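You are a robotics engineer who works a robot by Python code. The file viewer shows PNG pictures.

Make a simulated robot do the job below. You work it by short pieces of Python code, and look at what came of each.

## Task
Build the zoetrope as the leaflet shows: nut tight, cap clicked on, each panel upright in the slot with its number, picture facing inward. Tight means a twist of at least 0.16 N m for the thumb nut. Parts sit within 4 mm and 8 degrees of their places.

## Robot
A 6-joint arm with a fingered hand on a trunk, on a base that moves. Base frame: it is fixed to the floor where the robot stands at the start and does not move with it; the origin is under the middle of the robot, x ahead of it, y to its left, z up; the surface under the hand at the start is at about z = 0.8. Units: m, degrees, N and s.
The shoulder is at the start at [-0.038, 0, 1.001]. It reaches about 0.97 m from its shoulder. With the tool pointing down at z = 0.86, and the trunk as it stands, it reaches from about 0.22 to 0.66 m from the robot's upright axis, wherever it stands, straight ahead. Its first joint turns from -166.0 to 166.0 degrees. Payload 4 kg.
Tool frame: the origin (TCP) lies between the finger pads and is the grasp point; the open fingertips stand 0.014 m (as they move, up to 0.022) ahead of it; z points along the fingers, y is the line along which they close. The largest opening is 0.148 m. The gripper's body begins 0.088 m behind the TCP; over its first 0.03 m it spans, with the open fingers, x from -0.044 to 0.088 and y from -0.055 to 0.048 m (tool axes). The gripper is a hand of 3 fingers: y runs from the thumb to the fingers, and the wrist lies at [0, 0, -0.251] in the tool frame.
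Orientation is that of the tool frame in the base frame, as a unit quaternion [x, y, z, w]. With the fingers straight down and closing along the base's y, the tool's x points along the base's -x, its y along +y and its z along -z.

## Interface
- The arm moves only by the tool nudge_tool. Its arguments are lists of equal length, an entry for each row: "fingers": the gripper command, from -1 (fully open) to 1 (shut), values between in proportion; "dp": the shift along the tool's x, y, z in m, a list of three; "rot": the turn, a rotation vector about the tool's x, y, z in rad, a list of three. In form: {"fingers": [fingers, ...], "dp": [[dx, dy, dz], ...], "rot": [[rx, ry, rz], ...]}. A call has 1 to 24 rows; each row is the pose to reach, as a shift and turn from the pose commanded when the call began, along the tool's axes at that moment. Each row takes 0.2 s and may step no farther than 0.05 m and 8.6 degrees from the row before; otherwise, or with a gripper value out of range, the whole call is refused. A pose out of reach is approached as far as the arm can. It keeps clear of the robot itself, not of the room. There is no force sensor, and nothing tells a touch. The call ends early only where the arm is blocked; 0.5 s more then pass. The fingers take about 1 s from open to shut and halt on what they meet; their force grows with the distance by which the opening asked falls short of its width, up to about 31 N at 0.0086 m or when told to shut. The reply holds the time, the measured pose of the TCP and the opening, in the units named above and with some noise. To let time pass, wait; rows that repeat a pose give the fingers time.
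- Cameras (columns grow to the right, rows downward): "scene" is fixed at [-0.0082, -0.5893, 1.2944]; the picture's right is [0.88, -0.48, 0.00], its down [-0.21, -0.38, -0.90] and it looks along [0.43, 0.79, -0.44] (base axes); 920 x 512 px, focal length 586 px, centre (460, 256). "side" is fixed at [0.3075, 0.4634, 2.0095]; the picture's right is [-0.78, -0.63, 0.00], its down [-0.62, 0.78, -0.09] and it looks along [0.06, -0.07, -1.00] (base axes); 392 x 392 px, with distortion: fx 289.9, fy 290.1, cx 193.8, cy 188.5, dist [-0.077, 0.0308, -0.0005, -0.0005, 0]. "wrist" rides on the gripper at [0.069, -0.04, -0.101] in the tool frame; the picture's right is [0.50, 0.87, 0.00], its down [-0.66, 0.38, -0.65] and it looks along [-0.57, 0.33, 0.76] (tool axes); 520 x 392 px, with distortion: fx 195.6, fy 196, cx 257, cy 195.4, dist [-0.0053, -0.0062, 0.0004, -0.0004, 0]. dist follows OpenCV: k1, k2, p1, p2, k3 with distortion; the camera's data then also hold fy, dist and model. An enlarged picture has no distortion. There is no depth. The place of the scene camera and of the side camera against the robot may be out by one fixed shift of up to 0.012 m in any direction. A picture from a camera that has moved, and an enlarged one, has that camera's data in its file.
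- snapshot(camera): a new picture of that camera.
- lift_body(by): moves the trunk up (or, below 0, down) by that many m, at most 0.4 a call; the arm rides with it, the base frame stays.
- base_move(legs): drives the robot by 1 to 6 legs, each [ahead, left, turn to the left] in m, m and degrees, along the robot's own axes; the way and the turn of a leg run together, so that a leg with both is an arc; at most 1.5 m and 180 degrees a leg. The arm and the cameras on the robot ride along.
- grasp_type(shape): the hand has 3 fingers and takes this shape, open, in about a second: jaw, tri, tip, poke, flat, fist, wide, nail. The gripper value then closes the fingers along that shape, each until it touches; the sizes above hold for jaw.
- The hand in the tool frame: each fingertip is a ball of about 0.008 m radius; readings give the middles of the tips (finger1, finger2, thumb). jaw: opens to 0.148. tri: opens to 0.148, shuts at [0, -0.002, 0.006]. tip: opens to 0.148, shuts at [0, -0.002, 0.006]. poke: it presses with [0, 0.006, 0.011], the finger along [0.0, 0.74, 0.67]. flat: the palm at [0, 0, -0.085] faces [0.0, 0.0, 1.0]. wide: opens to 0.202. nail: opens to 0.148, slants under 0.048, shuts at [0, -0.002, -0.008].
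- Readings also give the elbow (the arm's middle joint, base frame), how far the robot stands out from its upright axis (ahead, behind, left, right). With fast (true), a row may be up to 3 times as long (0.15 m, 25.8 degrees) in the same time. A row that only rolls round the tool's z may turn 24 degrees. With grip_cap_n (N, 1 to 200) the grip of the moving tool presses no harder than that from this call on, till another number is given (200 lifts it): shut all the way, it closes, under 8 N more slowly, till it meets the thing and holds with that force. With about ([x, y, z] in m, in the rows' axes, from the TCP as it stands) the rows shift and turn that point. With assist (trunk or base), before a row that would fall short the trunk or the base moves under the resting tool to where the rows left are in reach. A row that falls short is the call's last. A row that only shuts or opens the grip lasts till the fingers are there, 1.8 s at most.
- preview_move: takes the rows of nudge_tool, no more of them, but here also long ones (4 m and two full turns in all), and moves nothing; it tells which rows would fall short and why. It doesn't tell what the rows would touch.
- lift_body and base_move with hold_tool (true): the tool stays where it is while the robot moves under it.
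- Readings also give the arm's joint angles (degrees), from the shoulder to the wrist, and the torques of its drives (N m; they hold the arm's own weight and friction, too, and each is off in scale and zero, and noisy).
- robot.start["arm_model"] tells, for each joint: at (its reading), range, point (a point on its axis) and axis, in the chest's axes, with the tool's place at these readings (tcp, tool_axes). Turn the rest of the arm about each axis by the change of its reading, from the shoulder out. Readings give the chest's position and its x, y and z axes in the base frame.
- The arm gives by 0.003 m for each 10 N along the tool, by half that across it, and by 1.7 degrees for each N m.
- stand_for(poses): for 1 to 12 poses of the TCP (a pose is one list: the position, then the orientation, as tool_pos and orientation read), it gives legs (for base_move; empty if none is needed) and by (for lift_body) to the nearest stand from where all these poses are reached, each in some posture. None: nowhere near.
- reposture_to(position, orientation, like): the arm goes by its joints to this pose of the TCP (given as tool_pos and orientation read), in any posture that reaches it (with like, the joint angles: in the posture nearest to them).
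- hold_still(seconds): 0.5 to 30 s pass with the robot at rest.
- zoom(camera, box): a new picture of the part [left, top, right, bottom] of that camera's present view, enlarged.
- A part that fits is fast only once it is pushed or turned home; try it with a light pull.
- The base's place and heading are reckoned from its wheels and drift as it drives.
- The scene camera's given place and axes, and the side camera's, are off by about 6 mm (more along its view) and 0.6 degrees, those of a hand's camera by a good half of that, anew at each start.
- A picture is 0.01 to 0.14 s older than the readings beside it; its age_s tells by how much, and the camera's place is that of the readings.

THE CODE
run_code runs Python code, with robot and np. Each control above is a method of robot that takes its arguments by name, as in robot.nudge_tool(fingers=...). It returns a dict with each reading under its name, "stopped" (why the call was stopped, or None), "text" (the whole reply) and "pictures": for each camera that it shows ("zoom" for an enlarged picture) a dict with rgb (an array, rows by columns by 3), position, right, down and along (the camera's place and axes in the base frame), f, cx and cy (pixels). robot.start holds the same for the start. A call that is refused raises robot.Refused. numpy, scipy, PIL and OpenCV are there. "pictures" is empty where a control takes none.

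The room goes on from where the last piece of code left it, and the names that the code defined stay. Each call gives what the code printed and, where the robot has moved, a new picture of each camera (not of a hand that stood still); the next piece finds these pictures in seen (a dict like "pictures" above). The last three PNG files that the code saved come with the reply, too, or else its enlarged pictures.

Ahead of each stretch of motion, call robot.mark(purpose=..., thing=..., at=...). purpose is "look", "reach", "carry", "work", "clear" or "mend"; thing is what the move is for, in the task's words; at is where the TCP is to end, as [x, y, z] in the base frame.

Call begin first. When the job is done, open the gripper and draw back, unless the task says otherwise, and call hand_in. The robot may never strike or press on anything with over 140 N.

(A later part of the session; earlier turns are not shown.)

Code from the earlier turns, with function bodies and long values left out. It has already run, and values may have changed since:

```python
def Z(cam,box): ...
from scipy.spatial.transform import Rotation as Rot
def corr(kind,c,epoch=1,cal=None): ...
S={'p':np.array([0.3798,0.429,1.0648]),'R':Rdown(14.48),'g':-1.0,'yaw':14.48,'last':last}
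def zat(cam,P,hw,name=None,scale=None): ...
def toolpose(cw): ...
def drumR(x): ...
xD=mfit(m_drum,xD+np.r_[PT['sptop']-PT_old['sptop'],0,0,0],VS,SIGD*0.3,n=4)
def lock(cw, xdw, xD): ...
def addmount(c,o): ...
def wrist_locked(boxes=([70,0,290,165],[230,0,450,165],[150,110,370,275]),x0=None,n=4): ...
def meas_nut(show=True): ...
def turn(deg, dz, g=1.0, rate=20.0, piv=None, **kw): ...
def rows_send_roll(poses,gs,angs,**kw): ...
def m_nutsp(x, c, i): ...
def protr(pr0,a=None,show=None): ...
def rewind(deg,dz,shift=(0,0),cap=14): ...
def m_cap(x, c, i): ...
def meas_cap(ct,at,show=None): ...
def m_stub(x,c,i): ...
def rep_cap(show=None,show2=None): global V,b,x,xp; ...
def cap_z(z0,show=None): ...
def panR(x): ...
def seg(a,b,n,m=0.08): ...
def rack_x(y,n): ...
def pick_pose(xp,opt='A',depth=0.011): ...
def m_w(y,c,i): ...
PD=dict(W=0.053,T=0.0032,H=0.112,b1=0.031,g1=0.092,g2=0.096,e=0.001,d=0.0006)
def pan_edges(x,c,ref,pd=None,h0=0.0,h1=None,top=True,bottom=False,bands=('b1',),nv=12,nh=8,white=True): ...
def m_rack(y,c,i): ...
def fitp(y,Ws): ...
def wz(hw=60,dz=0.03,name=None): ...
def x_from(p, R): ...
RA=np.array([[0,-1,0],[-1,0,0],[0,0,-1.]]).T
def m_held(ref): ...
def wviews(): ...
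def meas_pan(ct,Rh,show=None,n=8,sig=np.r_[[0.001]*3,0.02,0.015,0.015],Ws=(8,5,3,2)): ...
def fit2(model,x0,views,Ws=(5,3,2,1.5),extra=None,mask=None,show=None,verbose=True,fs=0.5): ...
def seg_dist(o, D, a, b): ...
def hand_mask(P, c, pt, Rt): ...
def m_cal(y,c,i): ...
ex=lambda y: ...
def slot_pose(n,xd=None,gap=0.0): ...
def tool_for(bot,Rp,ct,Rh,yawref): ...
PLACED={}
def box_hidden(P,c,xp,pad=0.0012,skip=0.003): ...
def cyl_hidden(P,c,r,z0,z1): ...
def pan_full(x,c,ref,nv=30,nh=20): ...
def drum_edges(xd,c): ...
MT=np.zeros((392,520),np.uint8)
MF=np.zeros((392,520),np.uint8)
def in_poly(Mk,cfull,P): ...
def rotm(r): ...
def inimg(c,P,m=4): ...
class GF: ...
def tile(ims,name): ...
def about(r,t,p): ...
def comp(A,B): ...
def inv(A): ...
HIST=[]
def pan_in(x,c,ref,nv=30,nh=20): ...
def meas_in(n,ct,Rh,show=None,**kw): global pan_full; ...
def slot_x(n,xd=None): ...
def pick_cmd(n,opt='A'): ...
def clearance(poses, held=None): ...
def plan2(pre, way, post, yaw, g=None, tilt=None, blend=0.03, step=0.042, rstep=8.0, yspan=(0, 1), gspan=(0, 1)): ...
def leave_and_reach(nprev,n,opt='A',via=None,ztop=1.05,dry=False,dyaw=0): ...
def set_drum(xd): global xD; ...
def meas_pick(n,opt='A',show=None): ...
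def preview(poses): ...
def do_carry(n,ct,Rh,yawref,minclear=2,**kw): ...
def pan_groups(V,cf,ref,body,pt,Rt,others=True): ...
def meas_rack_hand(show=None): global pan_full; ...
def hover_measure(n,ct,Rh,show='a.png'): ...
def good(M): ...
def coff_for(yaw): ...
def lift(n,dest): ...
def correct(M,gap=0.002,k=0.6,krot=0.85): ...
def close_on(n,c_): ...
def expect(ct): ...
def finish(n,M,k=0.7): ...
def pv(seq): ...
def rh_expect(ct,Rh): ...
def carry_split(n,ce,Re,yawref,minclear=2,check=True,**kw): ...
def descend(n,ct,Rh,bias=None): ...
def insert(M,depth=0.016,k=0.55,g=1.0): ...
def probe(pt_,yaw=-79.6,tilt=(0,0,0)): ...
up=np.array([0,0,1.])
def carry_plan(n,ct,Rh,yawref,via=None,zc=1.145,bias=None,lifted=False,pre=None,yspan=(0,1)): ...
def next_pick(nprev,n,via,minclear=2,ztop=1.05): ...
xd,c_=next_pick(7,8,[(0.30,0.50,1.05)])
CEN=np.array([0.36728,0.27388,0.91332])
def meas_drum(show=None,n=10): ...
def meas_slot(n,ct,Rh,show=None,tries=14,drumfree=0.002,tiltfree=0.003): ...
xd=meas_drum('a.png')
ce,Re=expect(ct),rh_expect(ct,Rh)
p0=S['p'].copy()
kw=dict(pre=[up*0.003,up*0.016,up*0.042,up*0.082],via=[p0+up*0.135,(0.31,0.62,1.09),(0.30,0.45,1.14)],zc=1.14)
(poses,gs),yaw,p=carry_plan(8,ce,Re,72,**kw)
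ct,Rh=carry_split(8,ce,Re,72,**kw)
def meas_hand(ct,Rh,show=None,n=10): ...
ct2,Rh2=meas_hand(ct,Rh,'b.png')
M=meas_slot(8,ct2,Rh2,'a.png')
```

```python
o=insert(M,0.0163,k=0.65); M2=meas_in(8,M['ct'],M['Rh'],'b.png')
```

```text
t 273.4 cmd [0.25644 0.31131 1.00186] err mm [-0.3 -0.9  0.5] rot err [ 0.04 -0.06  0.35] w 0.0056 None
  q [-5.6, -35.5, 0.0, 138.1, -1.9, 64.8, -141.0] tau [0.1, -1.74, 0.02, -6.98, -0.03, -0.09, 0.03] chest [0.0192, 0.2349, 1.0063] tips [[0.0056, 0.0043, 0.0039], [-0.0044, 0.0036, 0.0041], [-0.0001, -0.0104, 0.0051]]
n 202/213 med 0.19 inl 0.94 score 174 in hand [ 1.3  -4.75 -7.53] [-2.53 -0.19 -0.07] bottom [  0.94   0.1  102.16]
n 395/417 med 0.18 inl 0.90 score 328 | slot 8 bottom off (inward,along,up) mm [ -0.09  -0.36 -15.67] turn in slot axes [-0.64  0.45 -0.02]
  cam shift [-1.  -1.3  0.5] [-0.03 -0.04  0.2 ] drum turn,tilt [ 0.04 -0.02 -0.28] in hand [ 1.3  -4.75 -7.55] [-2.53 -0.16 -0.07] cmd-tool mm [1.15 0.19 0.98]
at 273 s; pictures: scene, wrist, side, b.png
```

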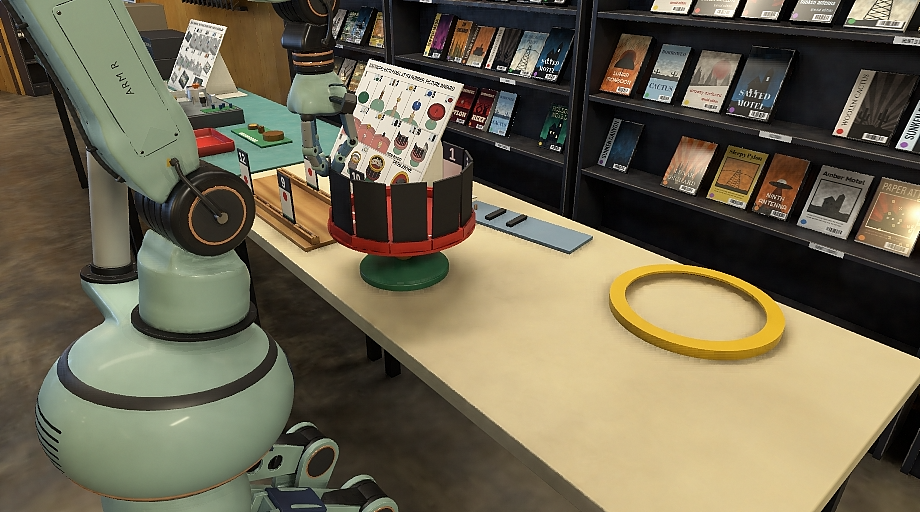

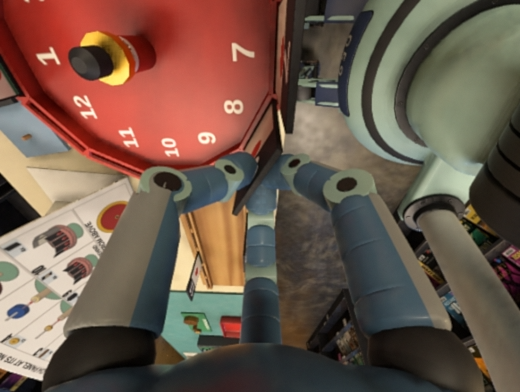

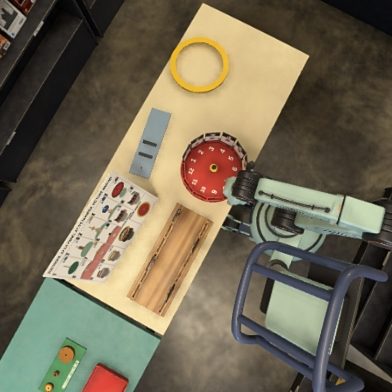

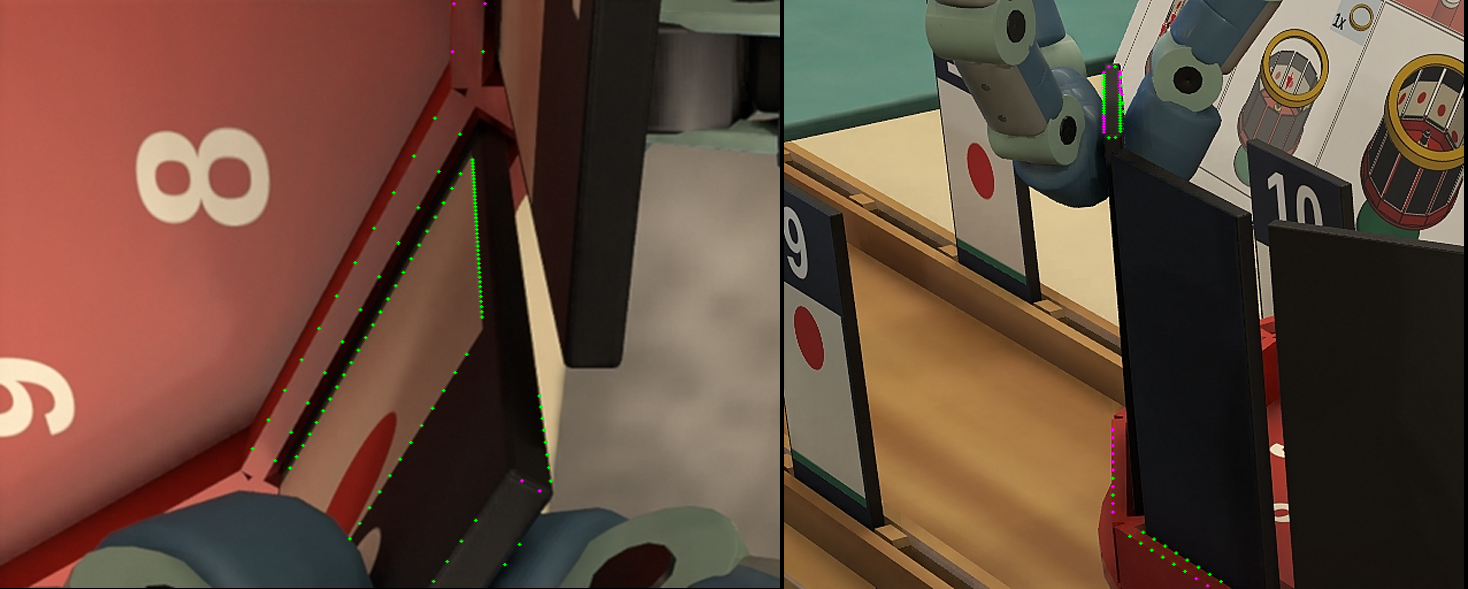

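```python
PLACED[8]=slot_x(8)
xd,c_=next_pick(8,9,[(0.255,0.44,1.05)])
```

```text
23 rows, clear [ 4.  5. 16. 27. 26. 26. 30. 37. 48. 58. 69. 81. 93. 90. 83. 75. 66. 53. 39. 26.  8.  7.  7.]
every row is in reach
t 279.8 cmd [0.23958 0.54891 0.91342] err mm [-1.  -2.3 -0.2] rot err [ 0.25 -0.06  0.12] w 0.0337 None
  q [-47.9, -1.6, 0.0, 126.0, -11.1, 48.4, 58.6] tau [-0.81, -10.03, 0.13, -5.92, -0.05, -0.11, 0.0] chest [0.0191, 0.2348, 1.0063] tips [[0.021, 0.0128, 0.0065], [-0.021, 0.0126, 0.0062], [0.0003, -0.0247, 0.0059]]
drum n 353/375 med 0.19 inl 0.85 score 279 [0.36729 0.27388 0.91332] tilt [1.3  0.16] az 11.44
pick 9 n 238/239 med 0.21 inl 0.91 score 196 top in tool [ 0.57 -5.49 -4.84] shift [ 0.2  0.3 -0.4]
at 280 s; pictures: scene, wrist, side, a.png, b.png
```

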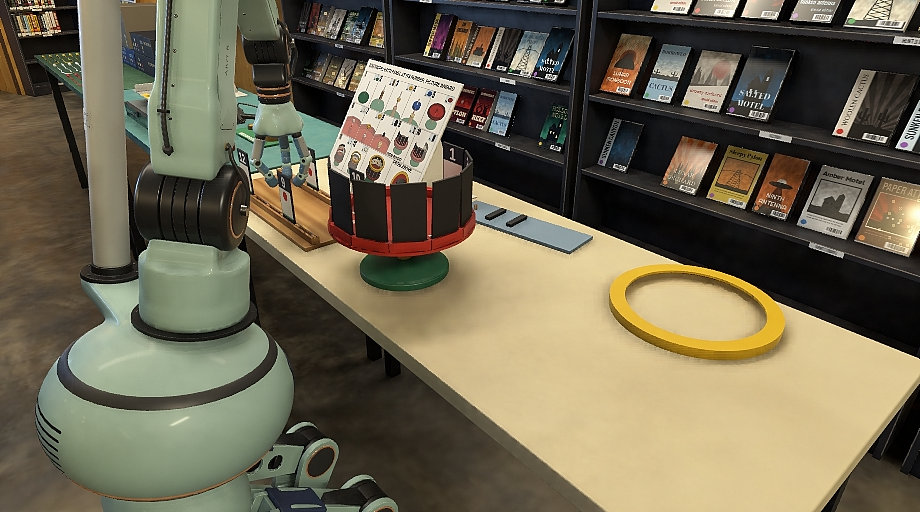

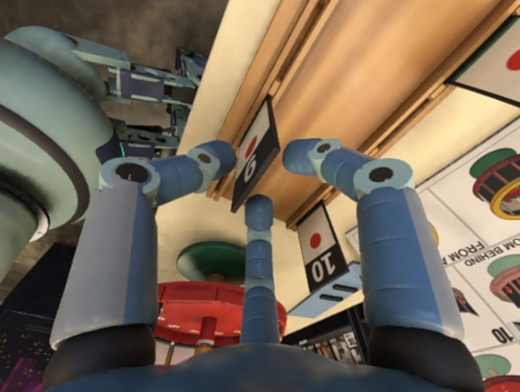

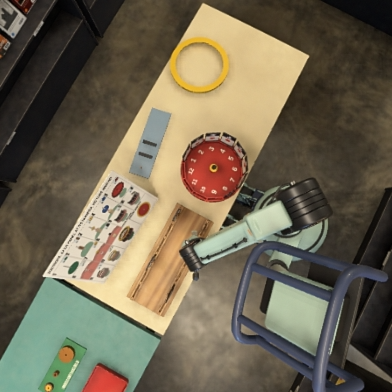

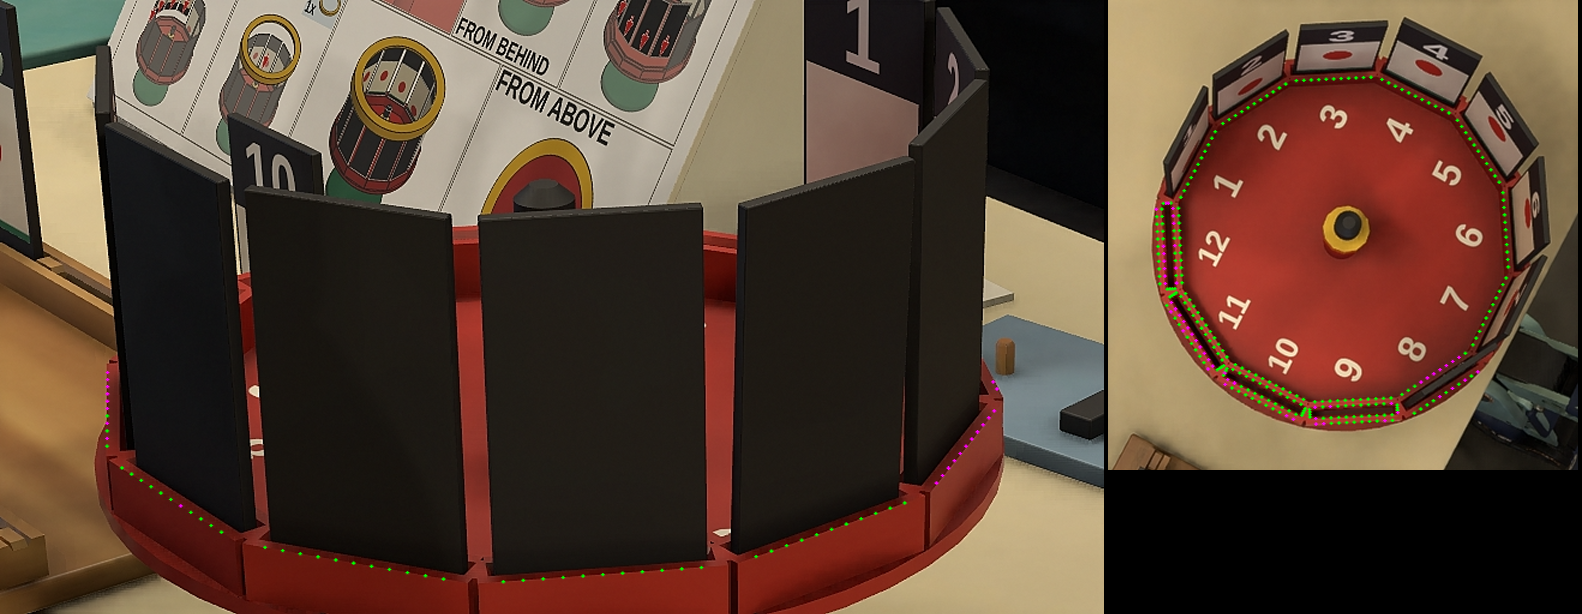

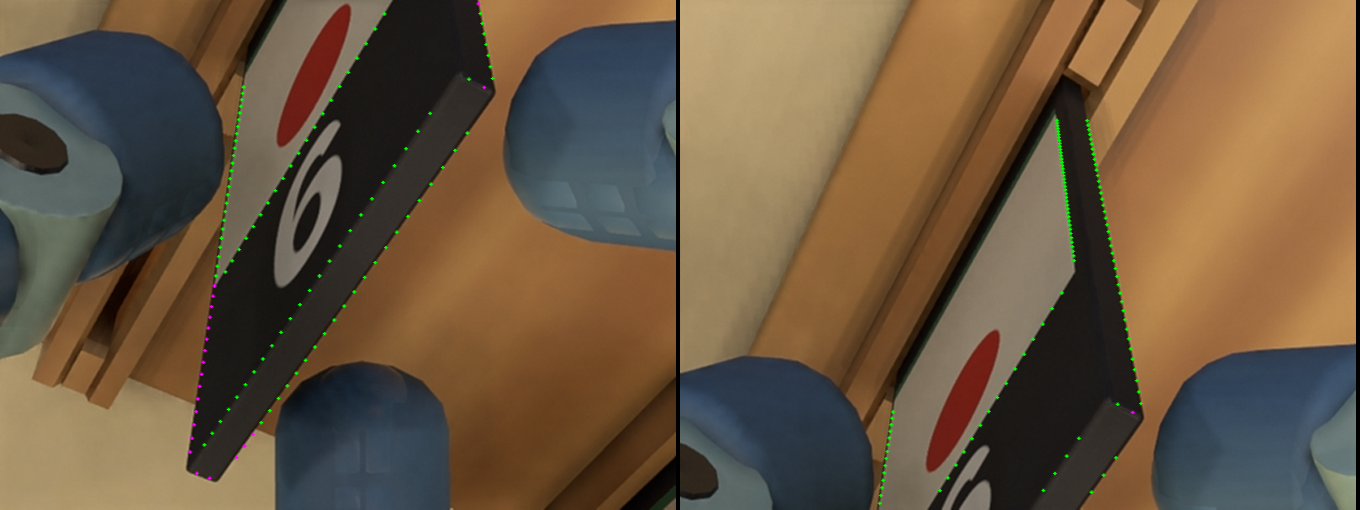

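```python
set_drum(xd)
o=close_on(9,c_); ct,Rh=meas_rack_hand(); ce,Re=expect(ct),rh_expect(ct,Rh); p0=S['p'].copy()
kw=dict(pre=[up*0.003,up*0.016,up*0.040],via=[p0+up*0.12+[0.008,-0.01,0],(0.275,0.44,1.14)],zc=1.14)
ct,Rh=carry_split(9,ce,Re,42,**kw); M=hover_measure(9,ct,Rh); HIST.append((9,M)); print(good(M))
```

```text
t 281.5 cmd [0.23958 0.54891 0.91342] err mm [-1.  -2.3 -0.2] rot err [ 0.25 -0.06  0.12] w 0.0029 None
  q [-47.9, -1.7, 0.0, 126.0, -11.1, 48.4, 58.6] tau [-1.02, -10.57, 0.0, -6.26, -0.03, -0.05, -0.03] chest [0.0192, 0.2349, 1.0063] tips [[0.0056, 0.0036, 0.0061], [-0.0056, 0.0038, 0.0055], [-0.0005, -0.0113, 0.006]]
n 202/210 med 0.17 inl 0.97 score 179 in hand [ 0.46 -4.78 -6.28] [0.4  0.55 0.02] bottom [  1.52  -5.55 103.52]
23 rows, yaw 41.2 clear [120. 120. 120. 114. 108. 102.  98.  96.  97.  99. 104. 111. 114.  96.  75.  54.  36.  19.  12.   9.   7.   7.   5.]
every row is in reach
t 285.5 cmd [0.29369 0.36193 1.128  ] err mm [-0.6 -2.1 -0.7] rot err [0.05 0.49 0.24] w 0.0029 None
  q [-15.8, -29.2, 0.0, 112.9, -3.2, 84.3, -101.2] tau [-0.43, -3.86, -0.2, -7.94, -0.1, 0.05, -0.02] chest [0.0192, 0.2349, 1.0063] tips [[0.0053, 0.0044, 0.0045], [-0.0056, 0.0038, 0.0055], [-0.0005, -0.0113, 0.006]]
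n 219/247 med 0.19 inl 0.96 score 194 in hand [ 0.48 -4.84 -6.76] [-1.03 -0.8   0.53] bottom [ -1.06  -2.88 103.01]
t 286.9 cmd [0.28921 0.36104 1.02331] err mm [ 0.3 -0.5  1.7] rot err [-0.22 -0.16 -0.03] w 0.0029 None
  q [-15.2, -26.8, 0.0, 128.1, -3.4, 67.7, -101.3] tau [-0.79, -4.55, -0.14, -6.96, -0.07, -0.1, 0.04] chest [0.0192, 0.2349, 1.0063] tips [[0.0053, 0.0044, 0.0045], [-0.0056, 0.0038, 0.0055], [-0.0005, -0.0113, 0.006]]
n 224/245 med 0.18 inl 0.96 score 200 in hand [ 0.49 -4.9  -6.88] [-1.06 -0.78  0.49] bottom [ -1.02  -2.88 102.89]
n 521/547 med 0.18 inl 0.95 score 453 | slot 9 bottom off (inward,along,up) mm [0.06 1.08 5.19] turn in slot axes [-0.09  0.01 -0.09]
  cam shift [-0.6 -0.1  1.3] [-0.02 -0.14  0.17] drum turn,tilt [ 0.02 -0.01 -0.08] in hand [ 0.48 -4.89 -6.87] [-1.06 -0.79  0.51] cmd-tool mm [-0.05 -1.29 -0.17]
True
at 287 s; pictures: scene, wrist, side, a.png
```

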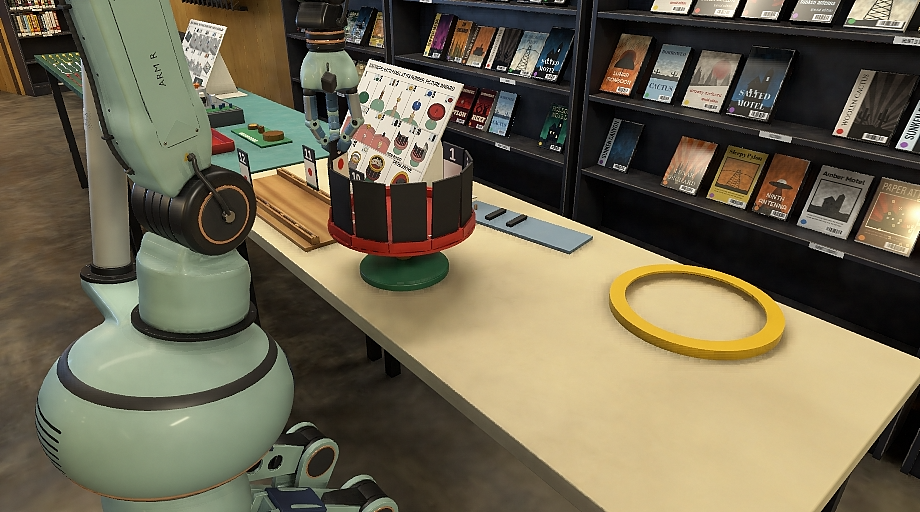

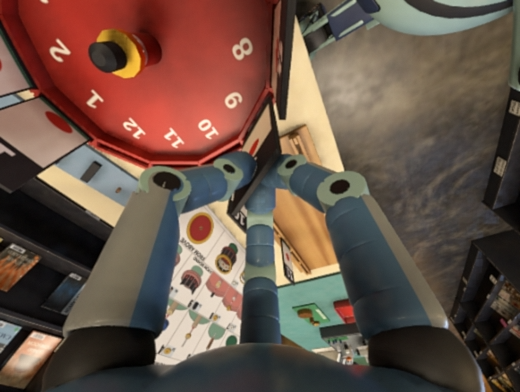

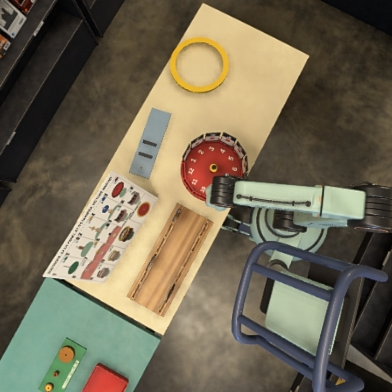

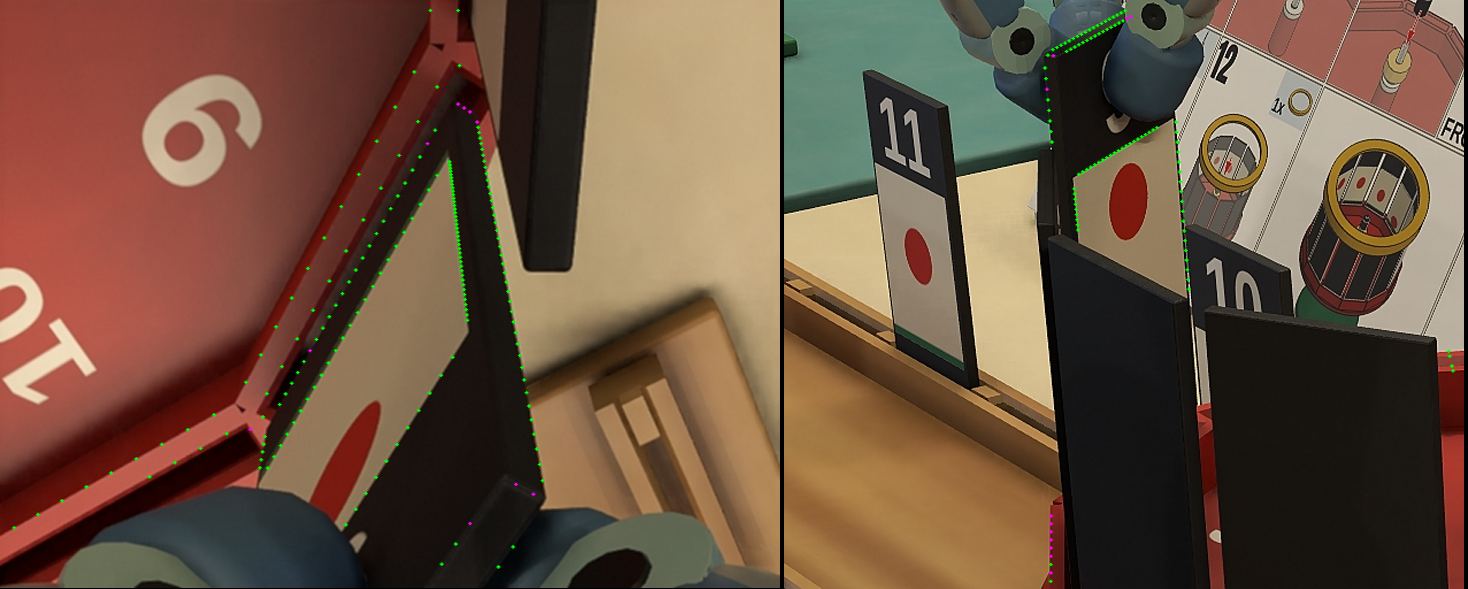

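```python
o=insert(M,0.0163,k=0.55); M2=meas_in(9,M['ct'],M['Rh'],'c.png')
ok=M2['d'][2]<-0.0145 and abs(M2['d'][0])<0.001; print(ok)
```

```text
t 288.4 cmd [0.28873 0.36113 1.00182] err mm [-0.7 -0.2 -0.1] rot err [-0.22 -0.16 -0.03] w 0.0029 None
  q [-14.8, -25.8, 0.0, 131.1, -3.4, 63.8, -101.4] tau [-0.24, -4.67, -0.26, -6.85, -0.08, -0.09, 0.02] chest [0.0192, 0.2349, 1.0063] tips [[0.0053, 0.0044, 0.0045], [-0.0056, 0.0038, 0.0055], [-0.0005, -0.0113, 0.006]]
n 188/209 med 0.12 inl 0.97 score 171 in hand [ 0.41 -4.9  -6.71] [-1.34 -0.73  0.54] bottom [ -1.    -2.35 103.05]
n 374/406 med 0.19 inl 0.95 score 324 | slot 9 bottom off (inward,along,up) mm [  0.01  -0.47 -15.74] turn in slot axes [-0.13  0.73  0.02]
  cam shift [-0.1 -0.6  0.2] [-0.18 -0.26 -0.13] drum turn,tilt [ 0.04 -0.28 -0.22] in hand [ 0.5  -4.98 -6.96] [-1.36 -0.74  0.51] cmd-tool mm [ 0.07 -0.18 -0.03]
True
at 288 s; pictures: scene, wrist, side, c.png
```

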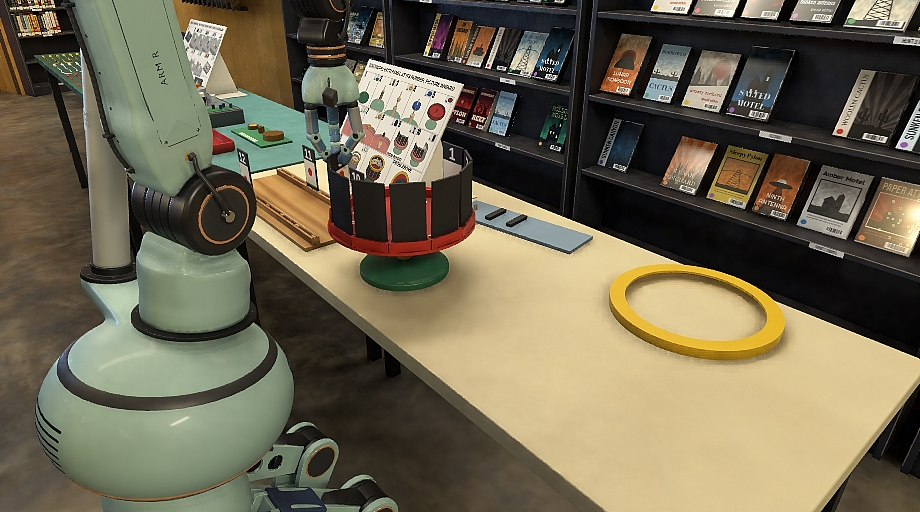

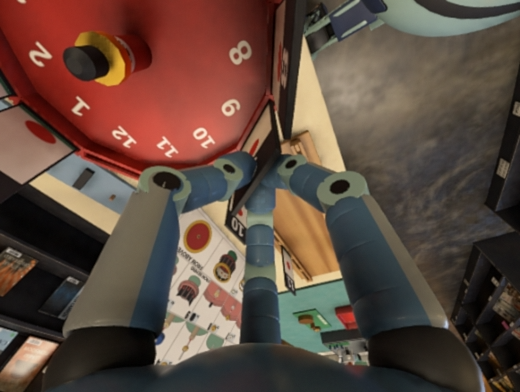

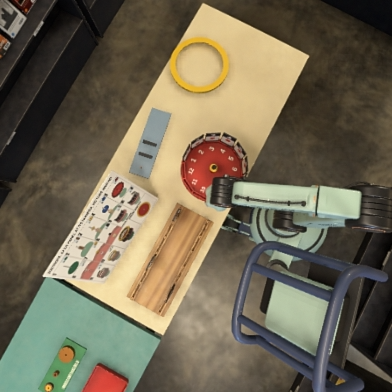

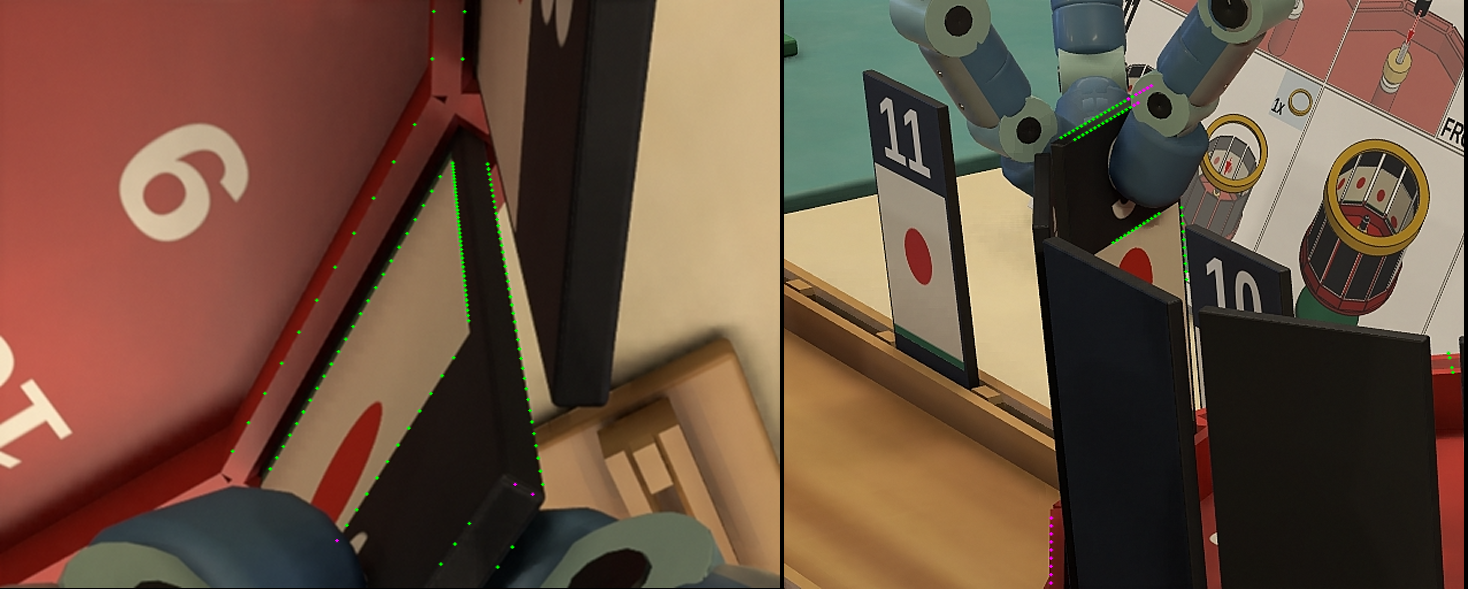

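```python
PLACED[9]=slot_x(9)
xd,c_=next_pick(9,10,[(0.34,0.445,1.05)])
```

```text
20 rows, clear [ 5.  5. 17. 26. 26. 25. 27. 31. 38. 46. 52. 59. 64. 65. 51. 38. 26.  8.  7.  7.]
every row is in reach
t 294.3 cmd [0.37542 0.50277 0.91342] err mm [-0.  -1.2 -0.2] rot err [-0.09  0.07  0.28] w 0.0338 None
  q [-26.3, 3.7, 0.0, 115.6, -6.4, 50.9, 33.8] tau [-0.7, -12.87, -0.01, -6.12, -0.02, -0.08, -0.02] chest [0.0192, 0.2349, 1.0063] tips [[0.0215, 0.0112, 0.005], [-0.0221, 0.0123, 0.0059], [0.0001, -0.0253, 0.0056]]
drum n 277/332 med 0.38 inl 0.89 score 200 [0.36728 0.27394 0.91332] tilt [ 0.23 -0.05] az 11.77
pick 10 n 220/241 med 0.16 inl 0.98 score 197 top in tool [ 0.88 -5.26 -4.5 ] shift [ 1.9 -0.3 -0.3]
at 294 s; pictures: scene, wrist, side, a.png, b.png
```

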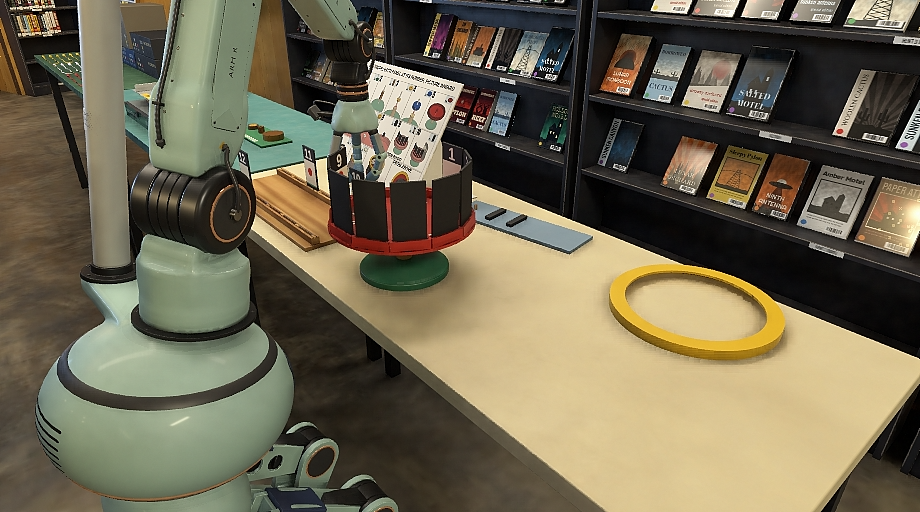

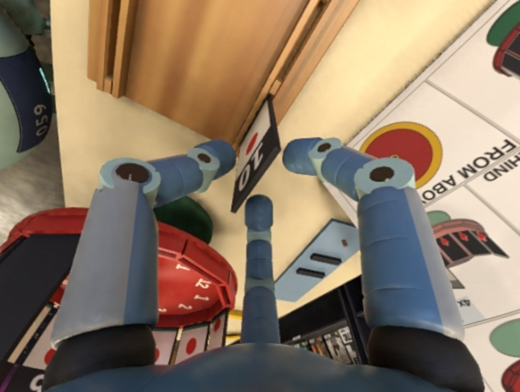

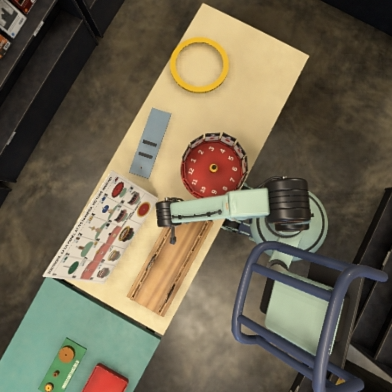

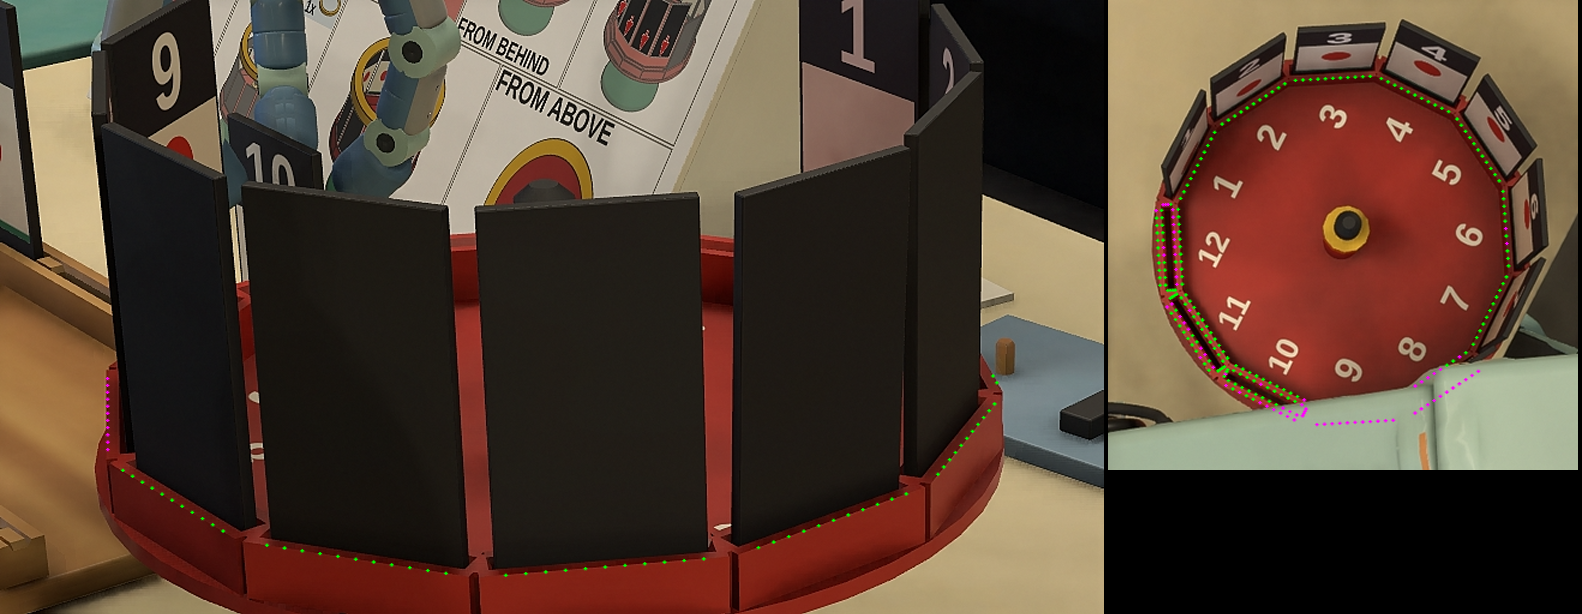

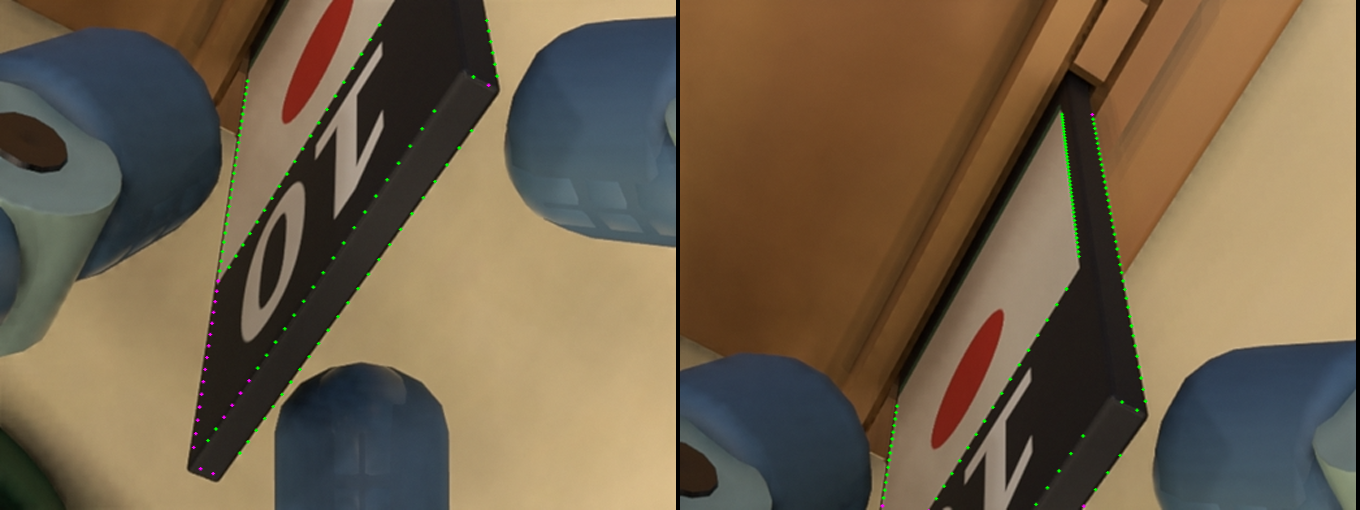

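```python
set_drum(xd); C0=np.array([0.0005,0.0007,0.0004])
o=close_on(10,c_); ct,Rh=meas_rack_hand(); ce,Re=expect(ct),rh_expect(ct,Rh); p0=S['p'].copy()
kw=dict(pre=[up*0.003,up*0.016,up*0.040],via=[p0+up*0.13,(0.362,0.45,1.14)],zc=1.14)
ct,Rh=carry_split(10,ce,Re,12,**kw); M=hover_measure(10,ct,Rh); HIST.append((10,M)); print(good(M))
```

```text
t 295.8 cmd [0.37542 0.50277 0.91342] err mm [-0.  -1.2 -0.4] rot err [-0.09  0.07  0.28] w 0.0045 None
  q [-26.3, 3.7, 0.0, 115.6, -6.4, 50.9, 33.8] tau [-1.02, -12.92, 0.02, -6.31, -0.01, -0.06, -0.01] chest [0.0192, 0.2349, 1.0063] tips [[0.0092, 0.005, 0.006], [-0.0064, 0.0046, 0.0068], [0.0002, -0.0125, 0.0064]]
n 202/210 med 0.15 inl 0.96 score 178 in hand [ 1.16 -4.78 -6.11] [0.43 0.59 0.55] bottom [  2.3   -5.6  103.68]
19 rows, yaw 12.1 clear [70. 70. 70. 70. 71. 72. 73. 78. 84. 94. 79. 60. 40. 20. 12.  9.  7.  7.  4.]
every row is in reach
t 299.0 cmd [0.34861 0.39098 1.128  ] err mm [-2.8 -2.7  1.1] rot err [-0.19 -0.09  0.28] w 0.0028 None
  q [-17.1, -19.2, 0.0, 104.2, -5.1, 84.0, -70.6] tau [-0.32, -6.44, 0.13, -7.55, -0.09, 0.07, -0.02] chest [0.019, 0.2348, 1.0063] tips [[0.0046, 0.0044, 0.0054], [-0.0055, 0.0042, 0.0052], [0.0004, -0.0097, 0.0062]]
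n 224/249 med 0.22 inl 0.94 score 191 in hand [ 0.89 -4.6  -6.97] [-1.01 -0.15  0.38] bottom [  0.59  -2.67 102.81]
t 300.5 cmd [0.34334 0.39036 1.02091] err mm [-1.6 -1.4 -0.2] rot err [-0.22 -0.12  0.25] w 0.0031 None
  q [-15.5, -16.9, 0.0, 119.9, -4.4, 66.5, -70.9] tau [-0.01, -8.05, -0.15, -7.04, -0.01, -0.07, -0.07] chest [0.0191, 0.2349, 1.0063] tips [[0.0063, 0.0036, 0.0042], [-0.0055, 0.0042, 0.0052], [-0.0002, -0.0112, 0.0063]]
n 211/247 med 0.18 inl 0.92 score 181 in hand [ 0.76 -4.92 -6.81] [-1.14  0.22  0.66] bottom [  1.16  -2.73 102.97]
n 493/531 med 0.21 inl 0.93 score 405 | slot 10 bottom off (inward,along,up) mm [ 0.83 -1.14  3.46] turn in slot axes [-0.44  0.07 -0.17]
  cam shift [-0.4  0.8  1.2] [-0.08 -0.05  0.11] drum turn,tilt [-0.08 -0.11  0.05] in hand [ 0.69 -4.88 -6.66] [-1.13  0.26  0.7 ] cmd-tool mm [-0.16  0.04  0.85]
True
at 300 s; pictures: scene, wrist, side, a.png
```

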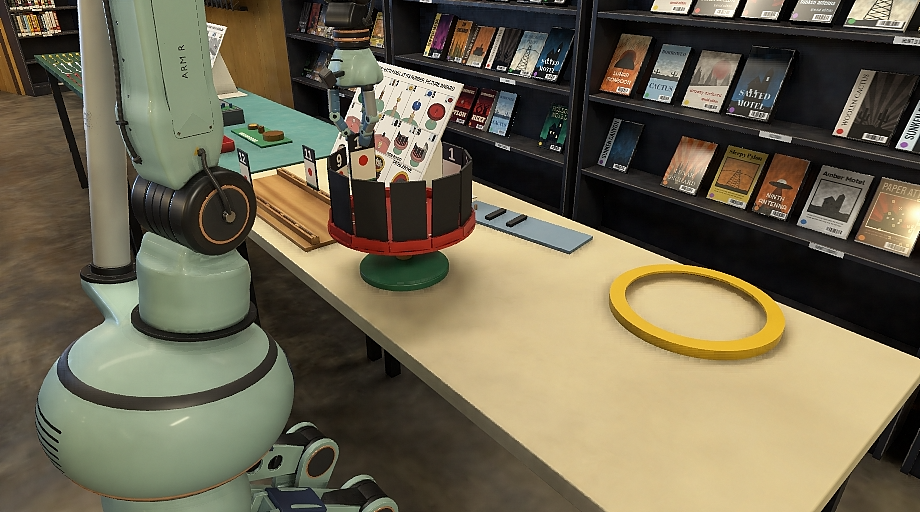

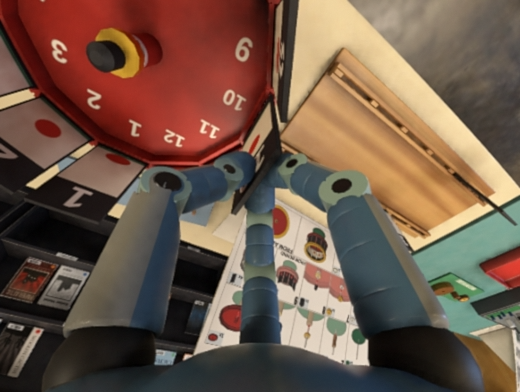

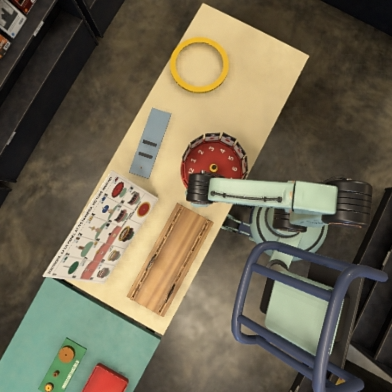

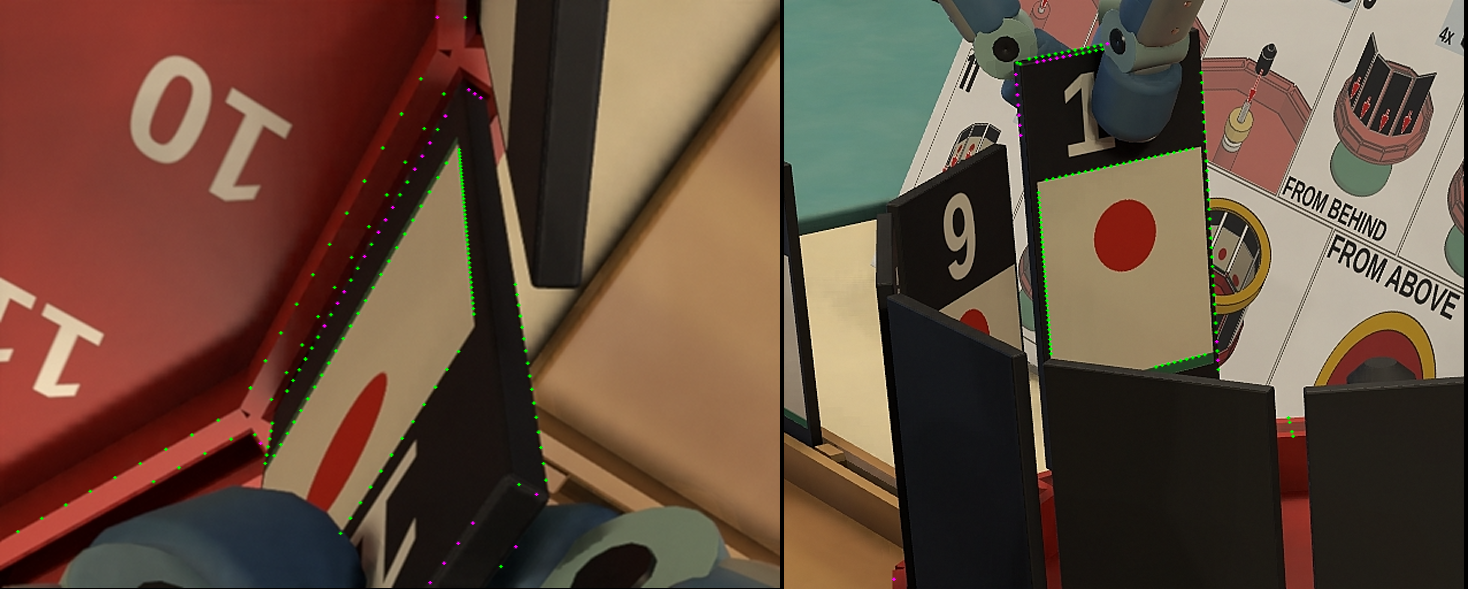

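```python
o=insert(M,0.0161,k=0.55); M2=meas_in(10,M['ct'],M['Rh'],'c.png')
ok=M2['d'][2]<-0.0145 and abs(M2['d'][0])<0.001; print(ok)
```

```text
t 301.9 cmd [0.34385 0.39098 1.00136] err mm [-1.7  0.8  0.9] rot err [-0.21 -0.23  0.25] w 0.0031 None
  q [-15.6, -15.8, 0.0, 122.1, -4.5, 63.1, -70.4] tau [0.17, -7.63, 0.0, -6.54, -0.01, -0.08, -0.07] chest [0.0192, 0.2349, 1.0063] tips [[0.0063, 0.0036, 0.0042], [-0.0055, 0.0042, 0.0052], [-0.0002, -0.0112, 0.0063]]
n 184/211 med 0.14 inl 0.92 score 163 in hand [ 0.74 -4.83 -6.7 ] [-0.84  0.04  0.49] bottom [  0.81  -3.22 103.09]
n 372/405 med 0.18 inl 0.93 score 311 | slot 10 bottom off (inward,along,up) mm [ -0.01  -0.69 -15.81] turn in slot axes [-0.1  -0.12  0.03]
  cam shift [ 0.4  1.1 -0.2] [-0.09 -0.13  0.15] drum turn,tilt [-0.1  -0.14  0.05] in hand [ 0.76 -4.85 -6.75] [-0.85  0.03  0.51] cmd-tool mm [ 0.67 -0.58  0.7 ]
True
at 302 s; pictures: scene, wrist, side, c.png
```

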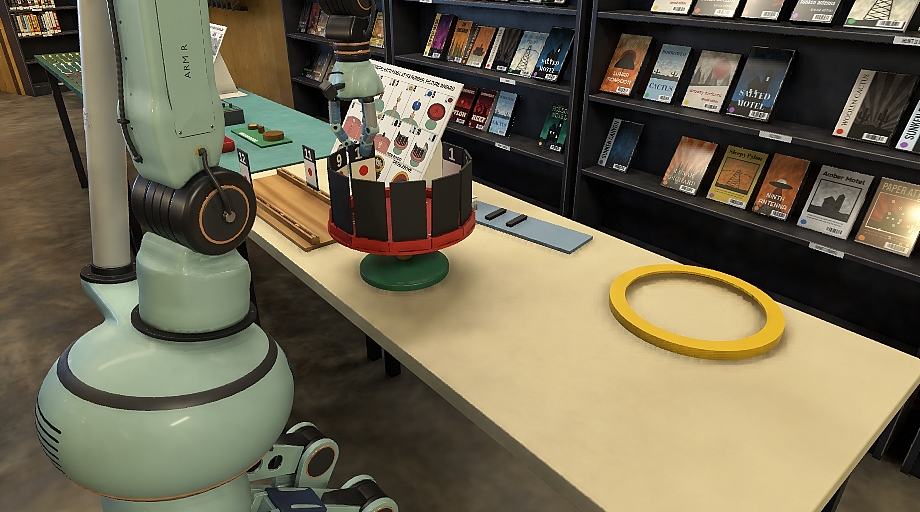

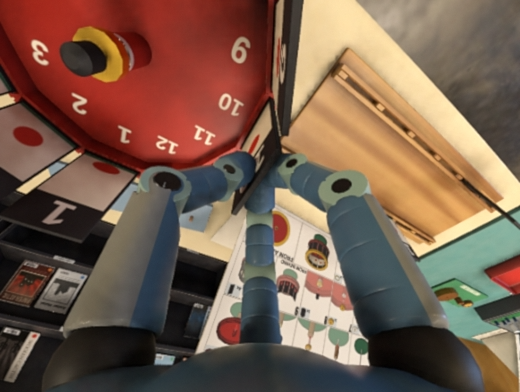

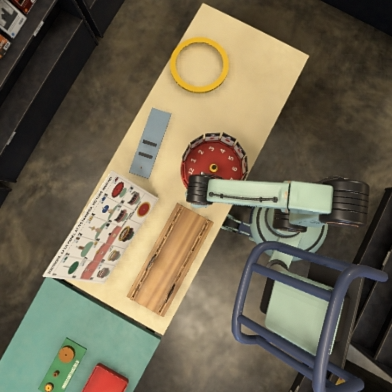

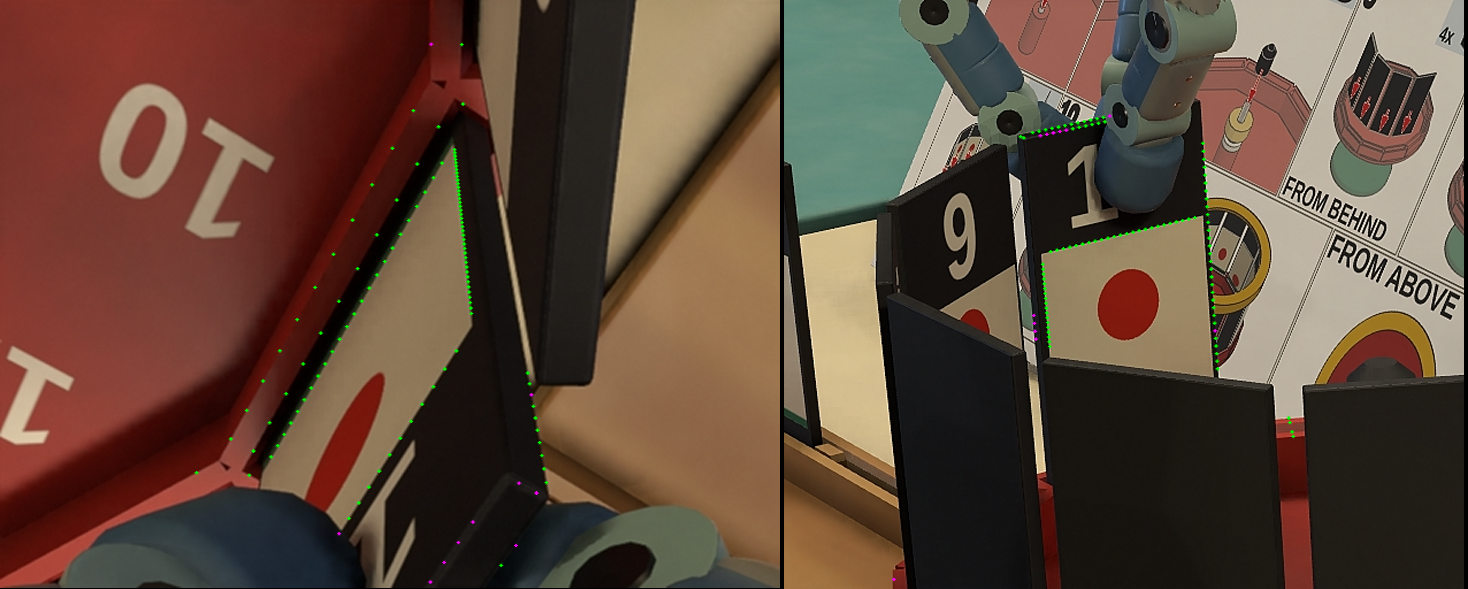

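```python
PLACED[10]=slot_x(10)
xd,c_=next_pick(10,11,[(0.342,0.52,1.05)])
```

```text
16 rows, clear [  5.   6.  18.  28.  46.  73. 101. 125. 100.  82.  71.  54.  26.   8.   7.   7.]
every row is in reach
t 306.6 cmd [0.3374  0.70924 0.91342] err mm [-2.3 -1.8 -0.4] rot err [-0.25  0.06  0.12] w 0.0342 None
  q [-46.9, 23.7, 0.0, 87.6, -9.3, 61.6, 54.8] tau [-2.86, -18.41, -0.14, -6.61, -0.05, -0.05, 0.0] chest [0.0192, 0.235, 1.0063] tips [[0.0217, 0.0121, 0.0059], [-0.0208, 0.0118, 0.0046], [0.0, -0.0241, 0.0066]]
drum n 259/288 med 0.36 inl 0.89 score 191 [0.36731 0.27392 0.91332] tilt [0.09 0.05] az 11.71
pick 11 n 238/238 med 0.22 inl 0.97 score 201 top in tool [ 0.96 -4.12 -5.54] shift [ 2.3  1.9 -0.1]
at 307 s; pictures: scene, wrist, side, a.png, b.png
```

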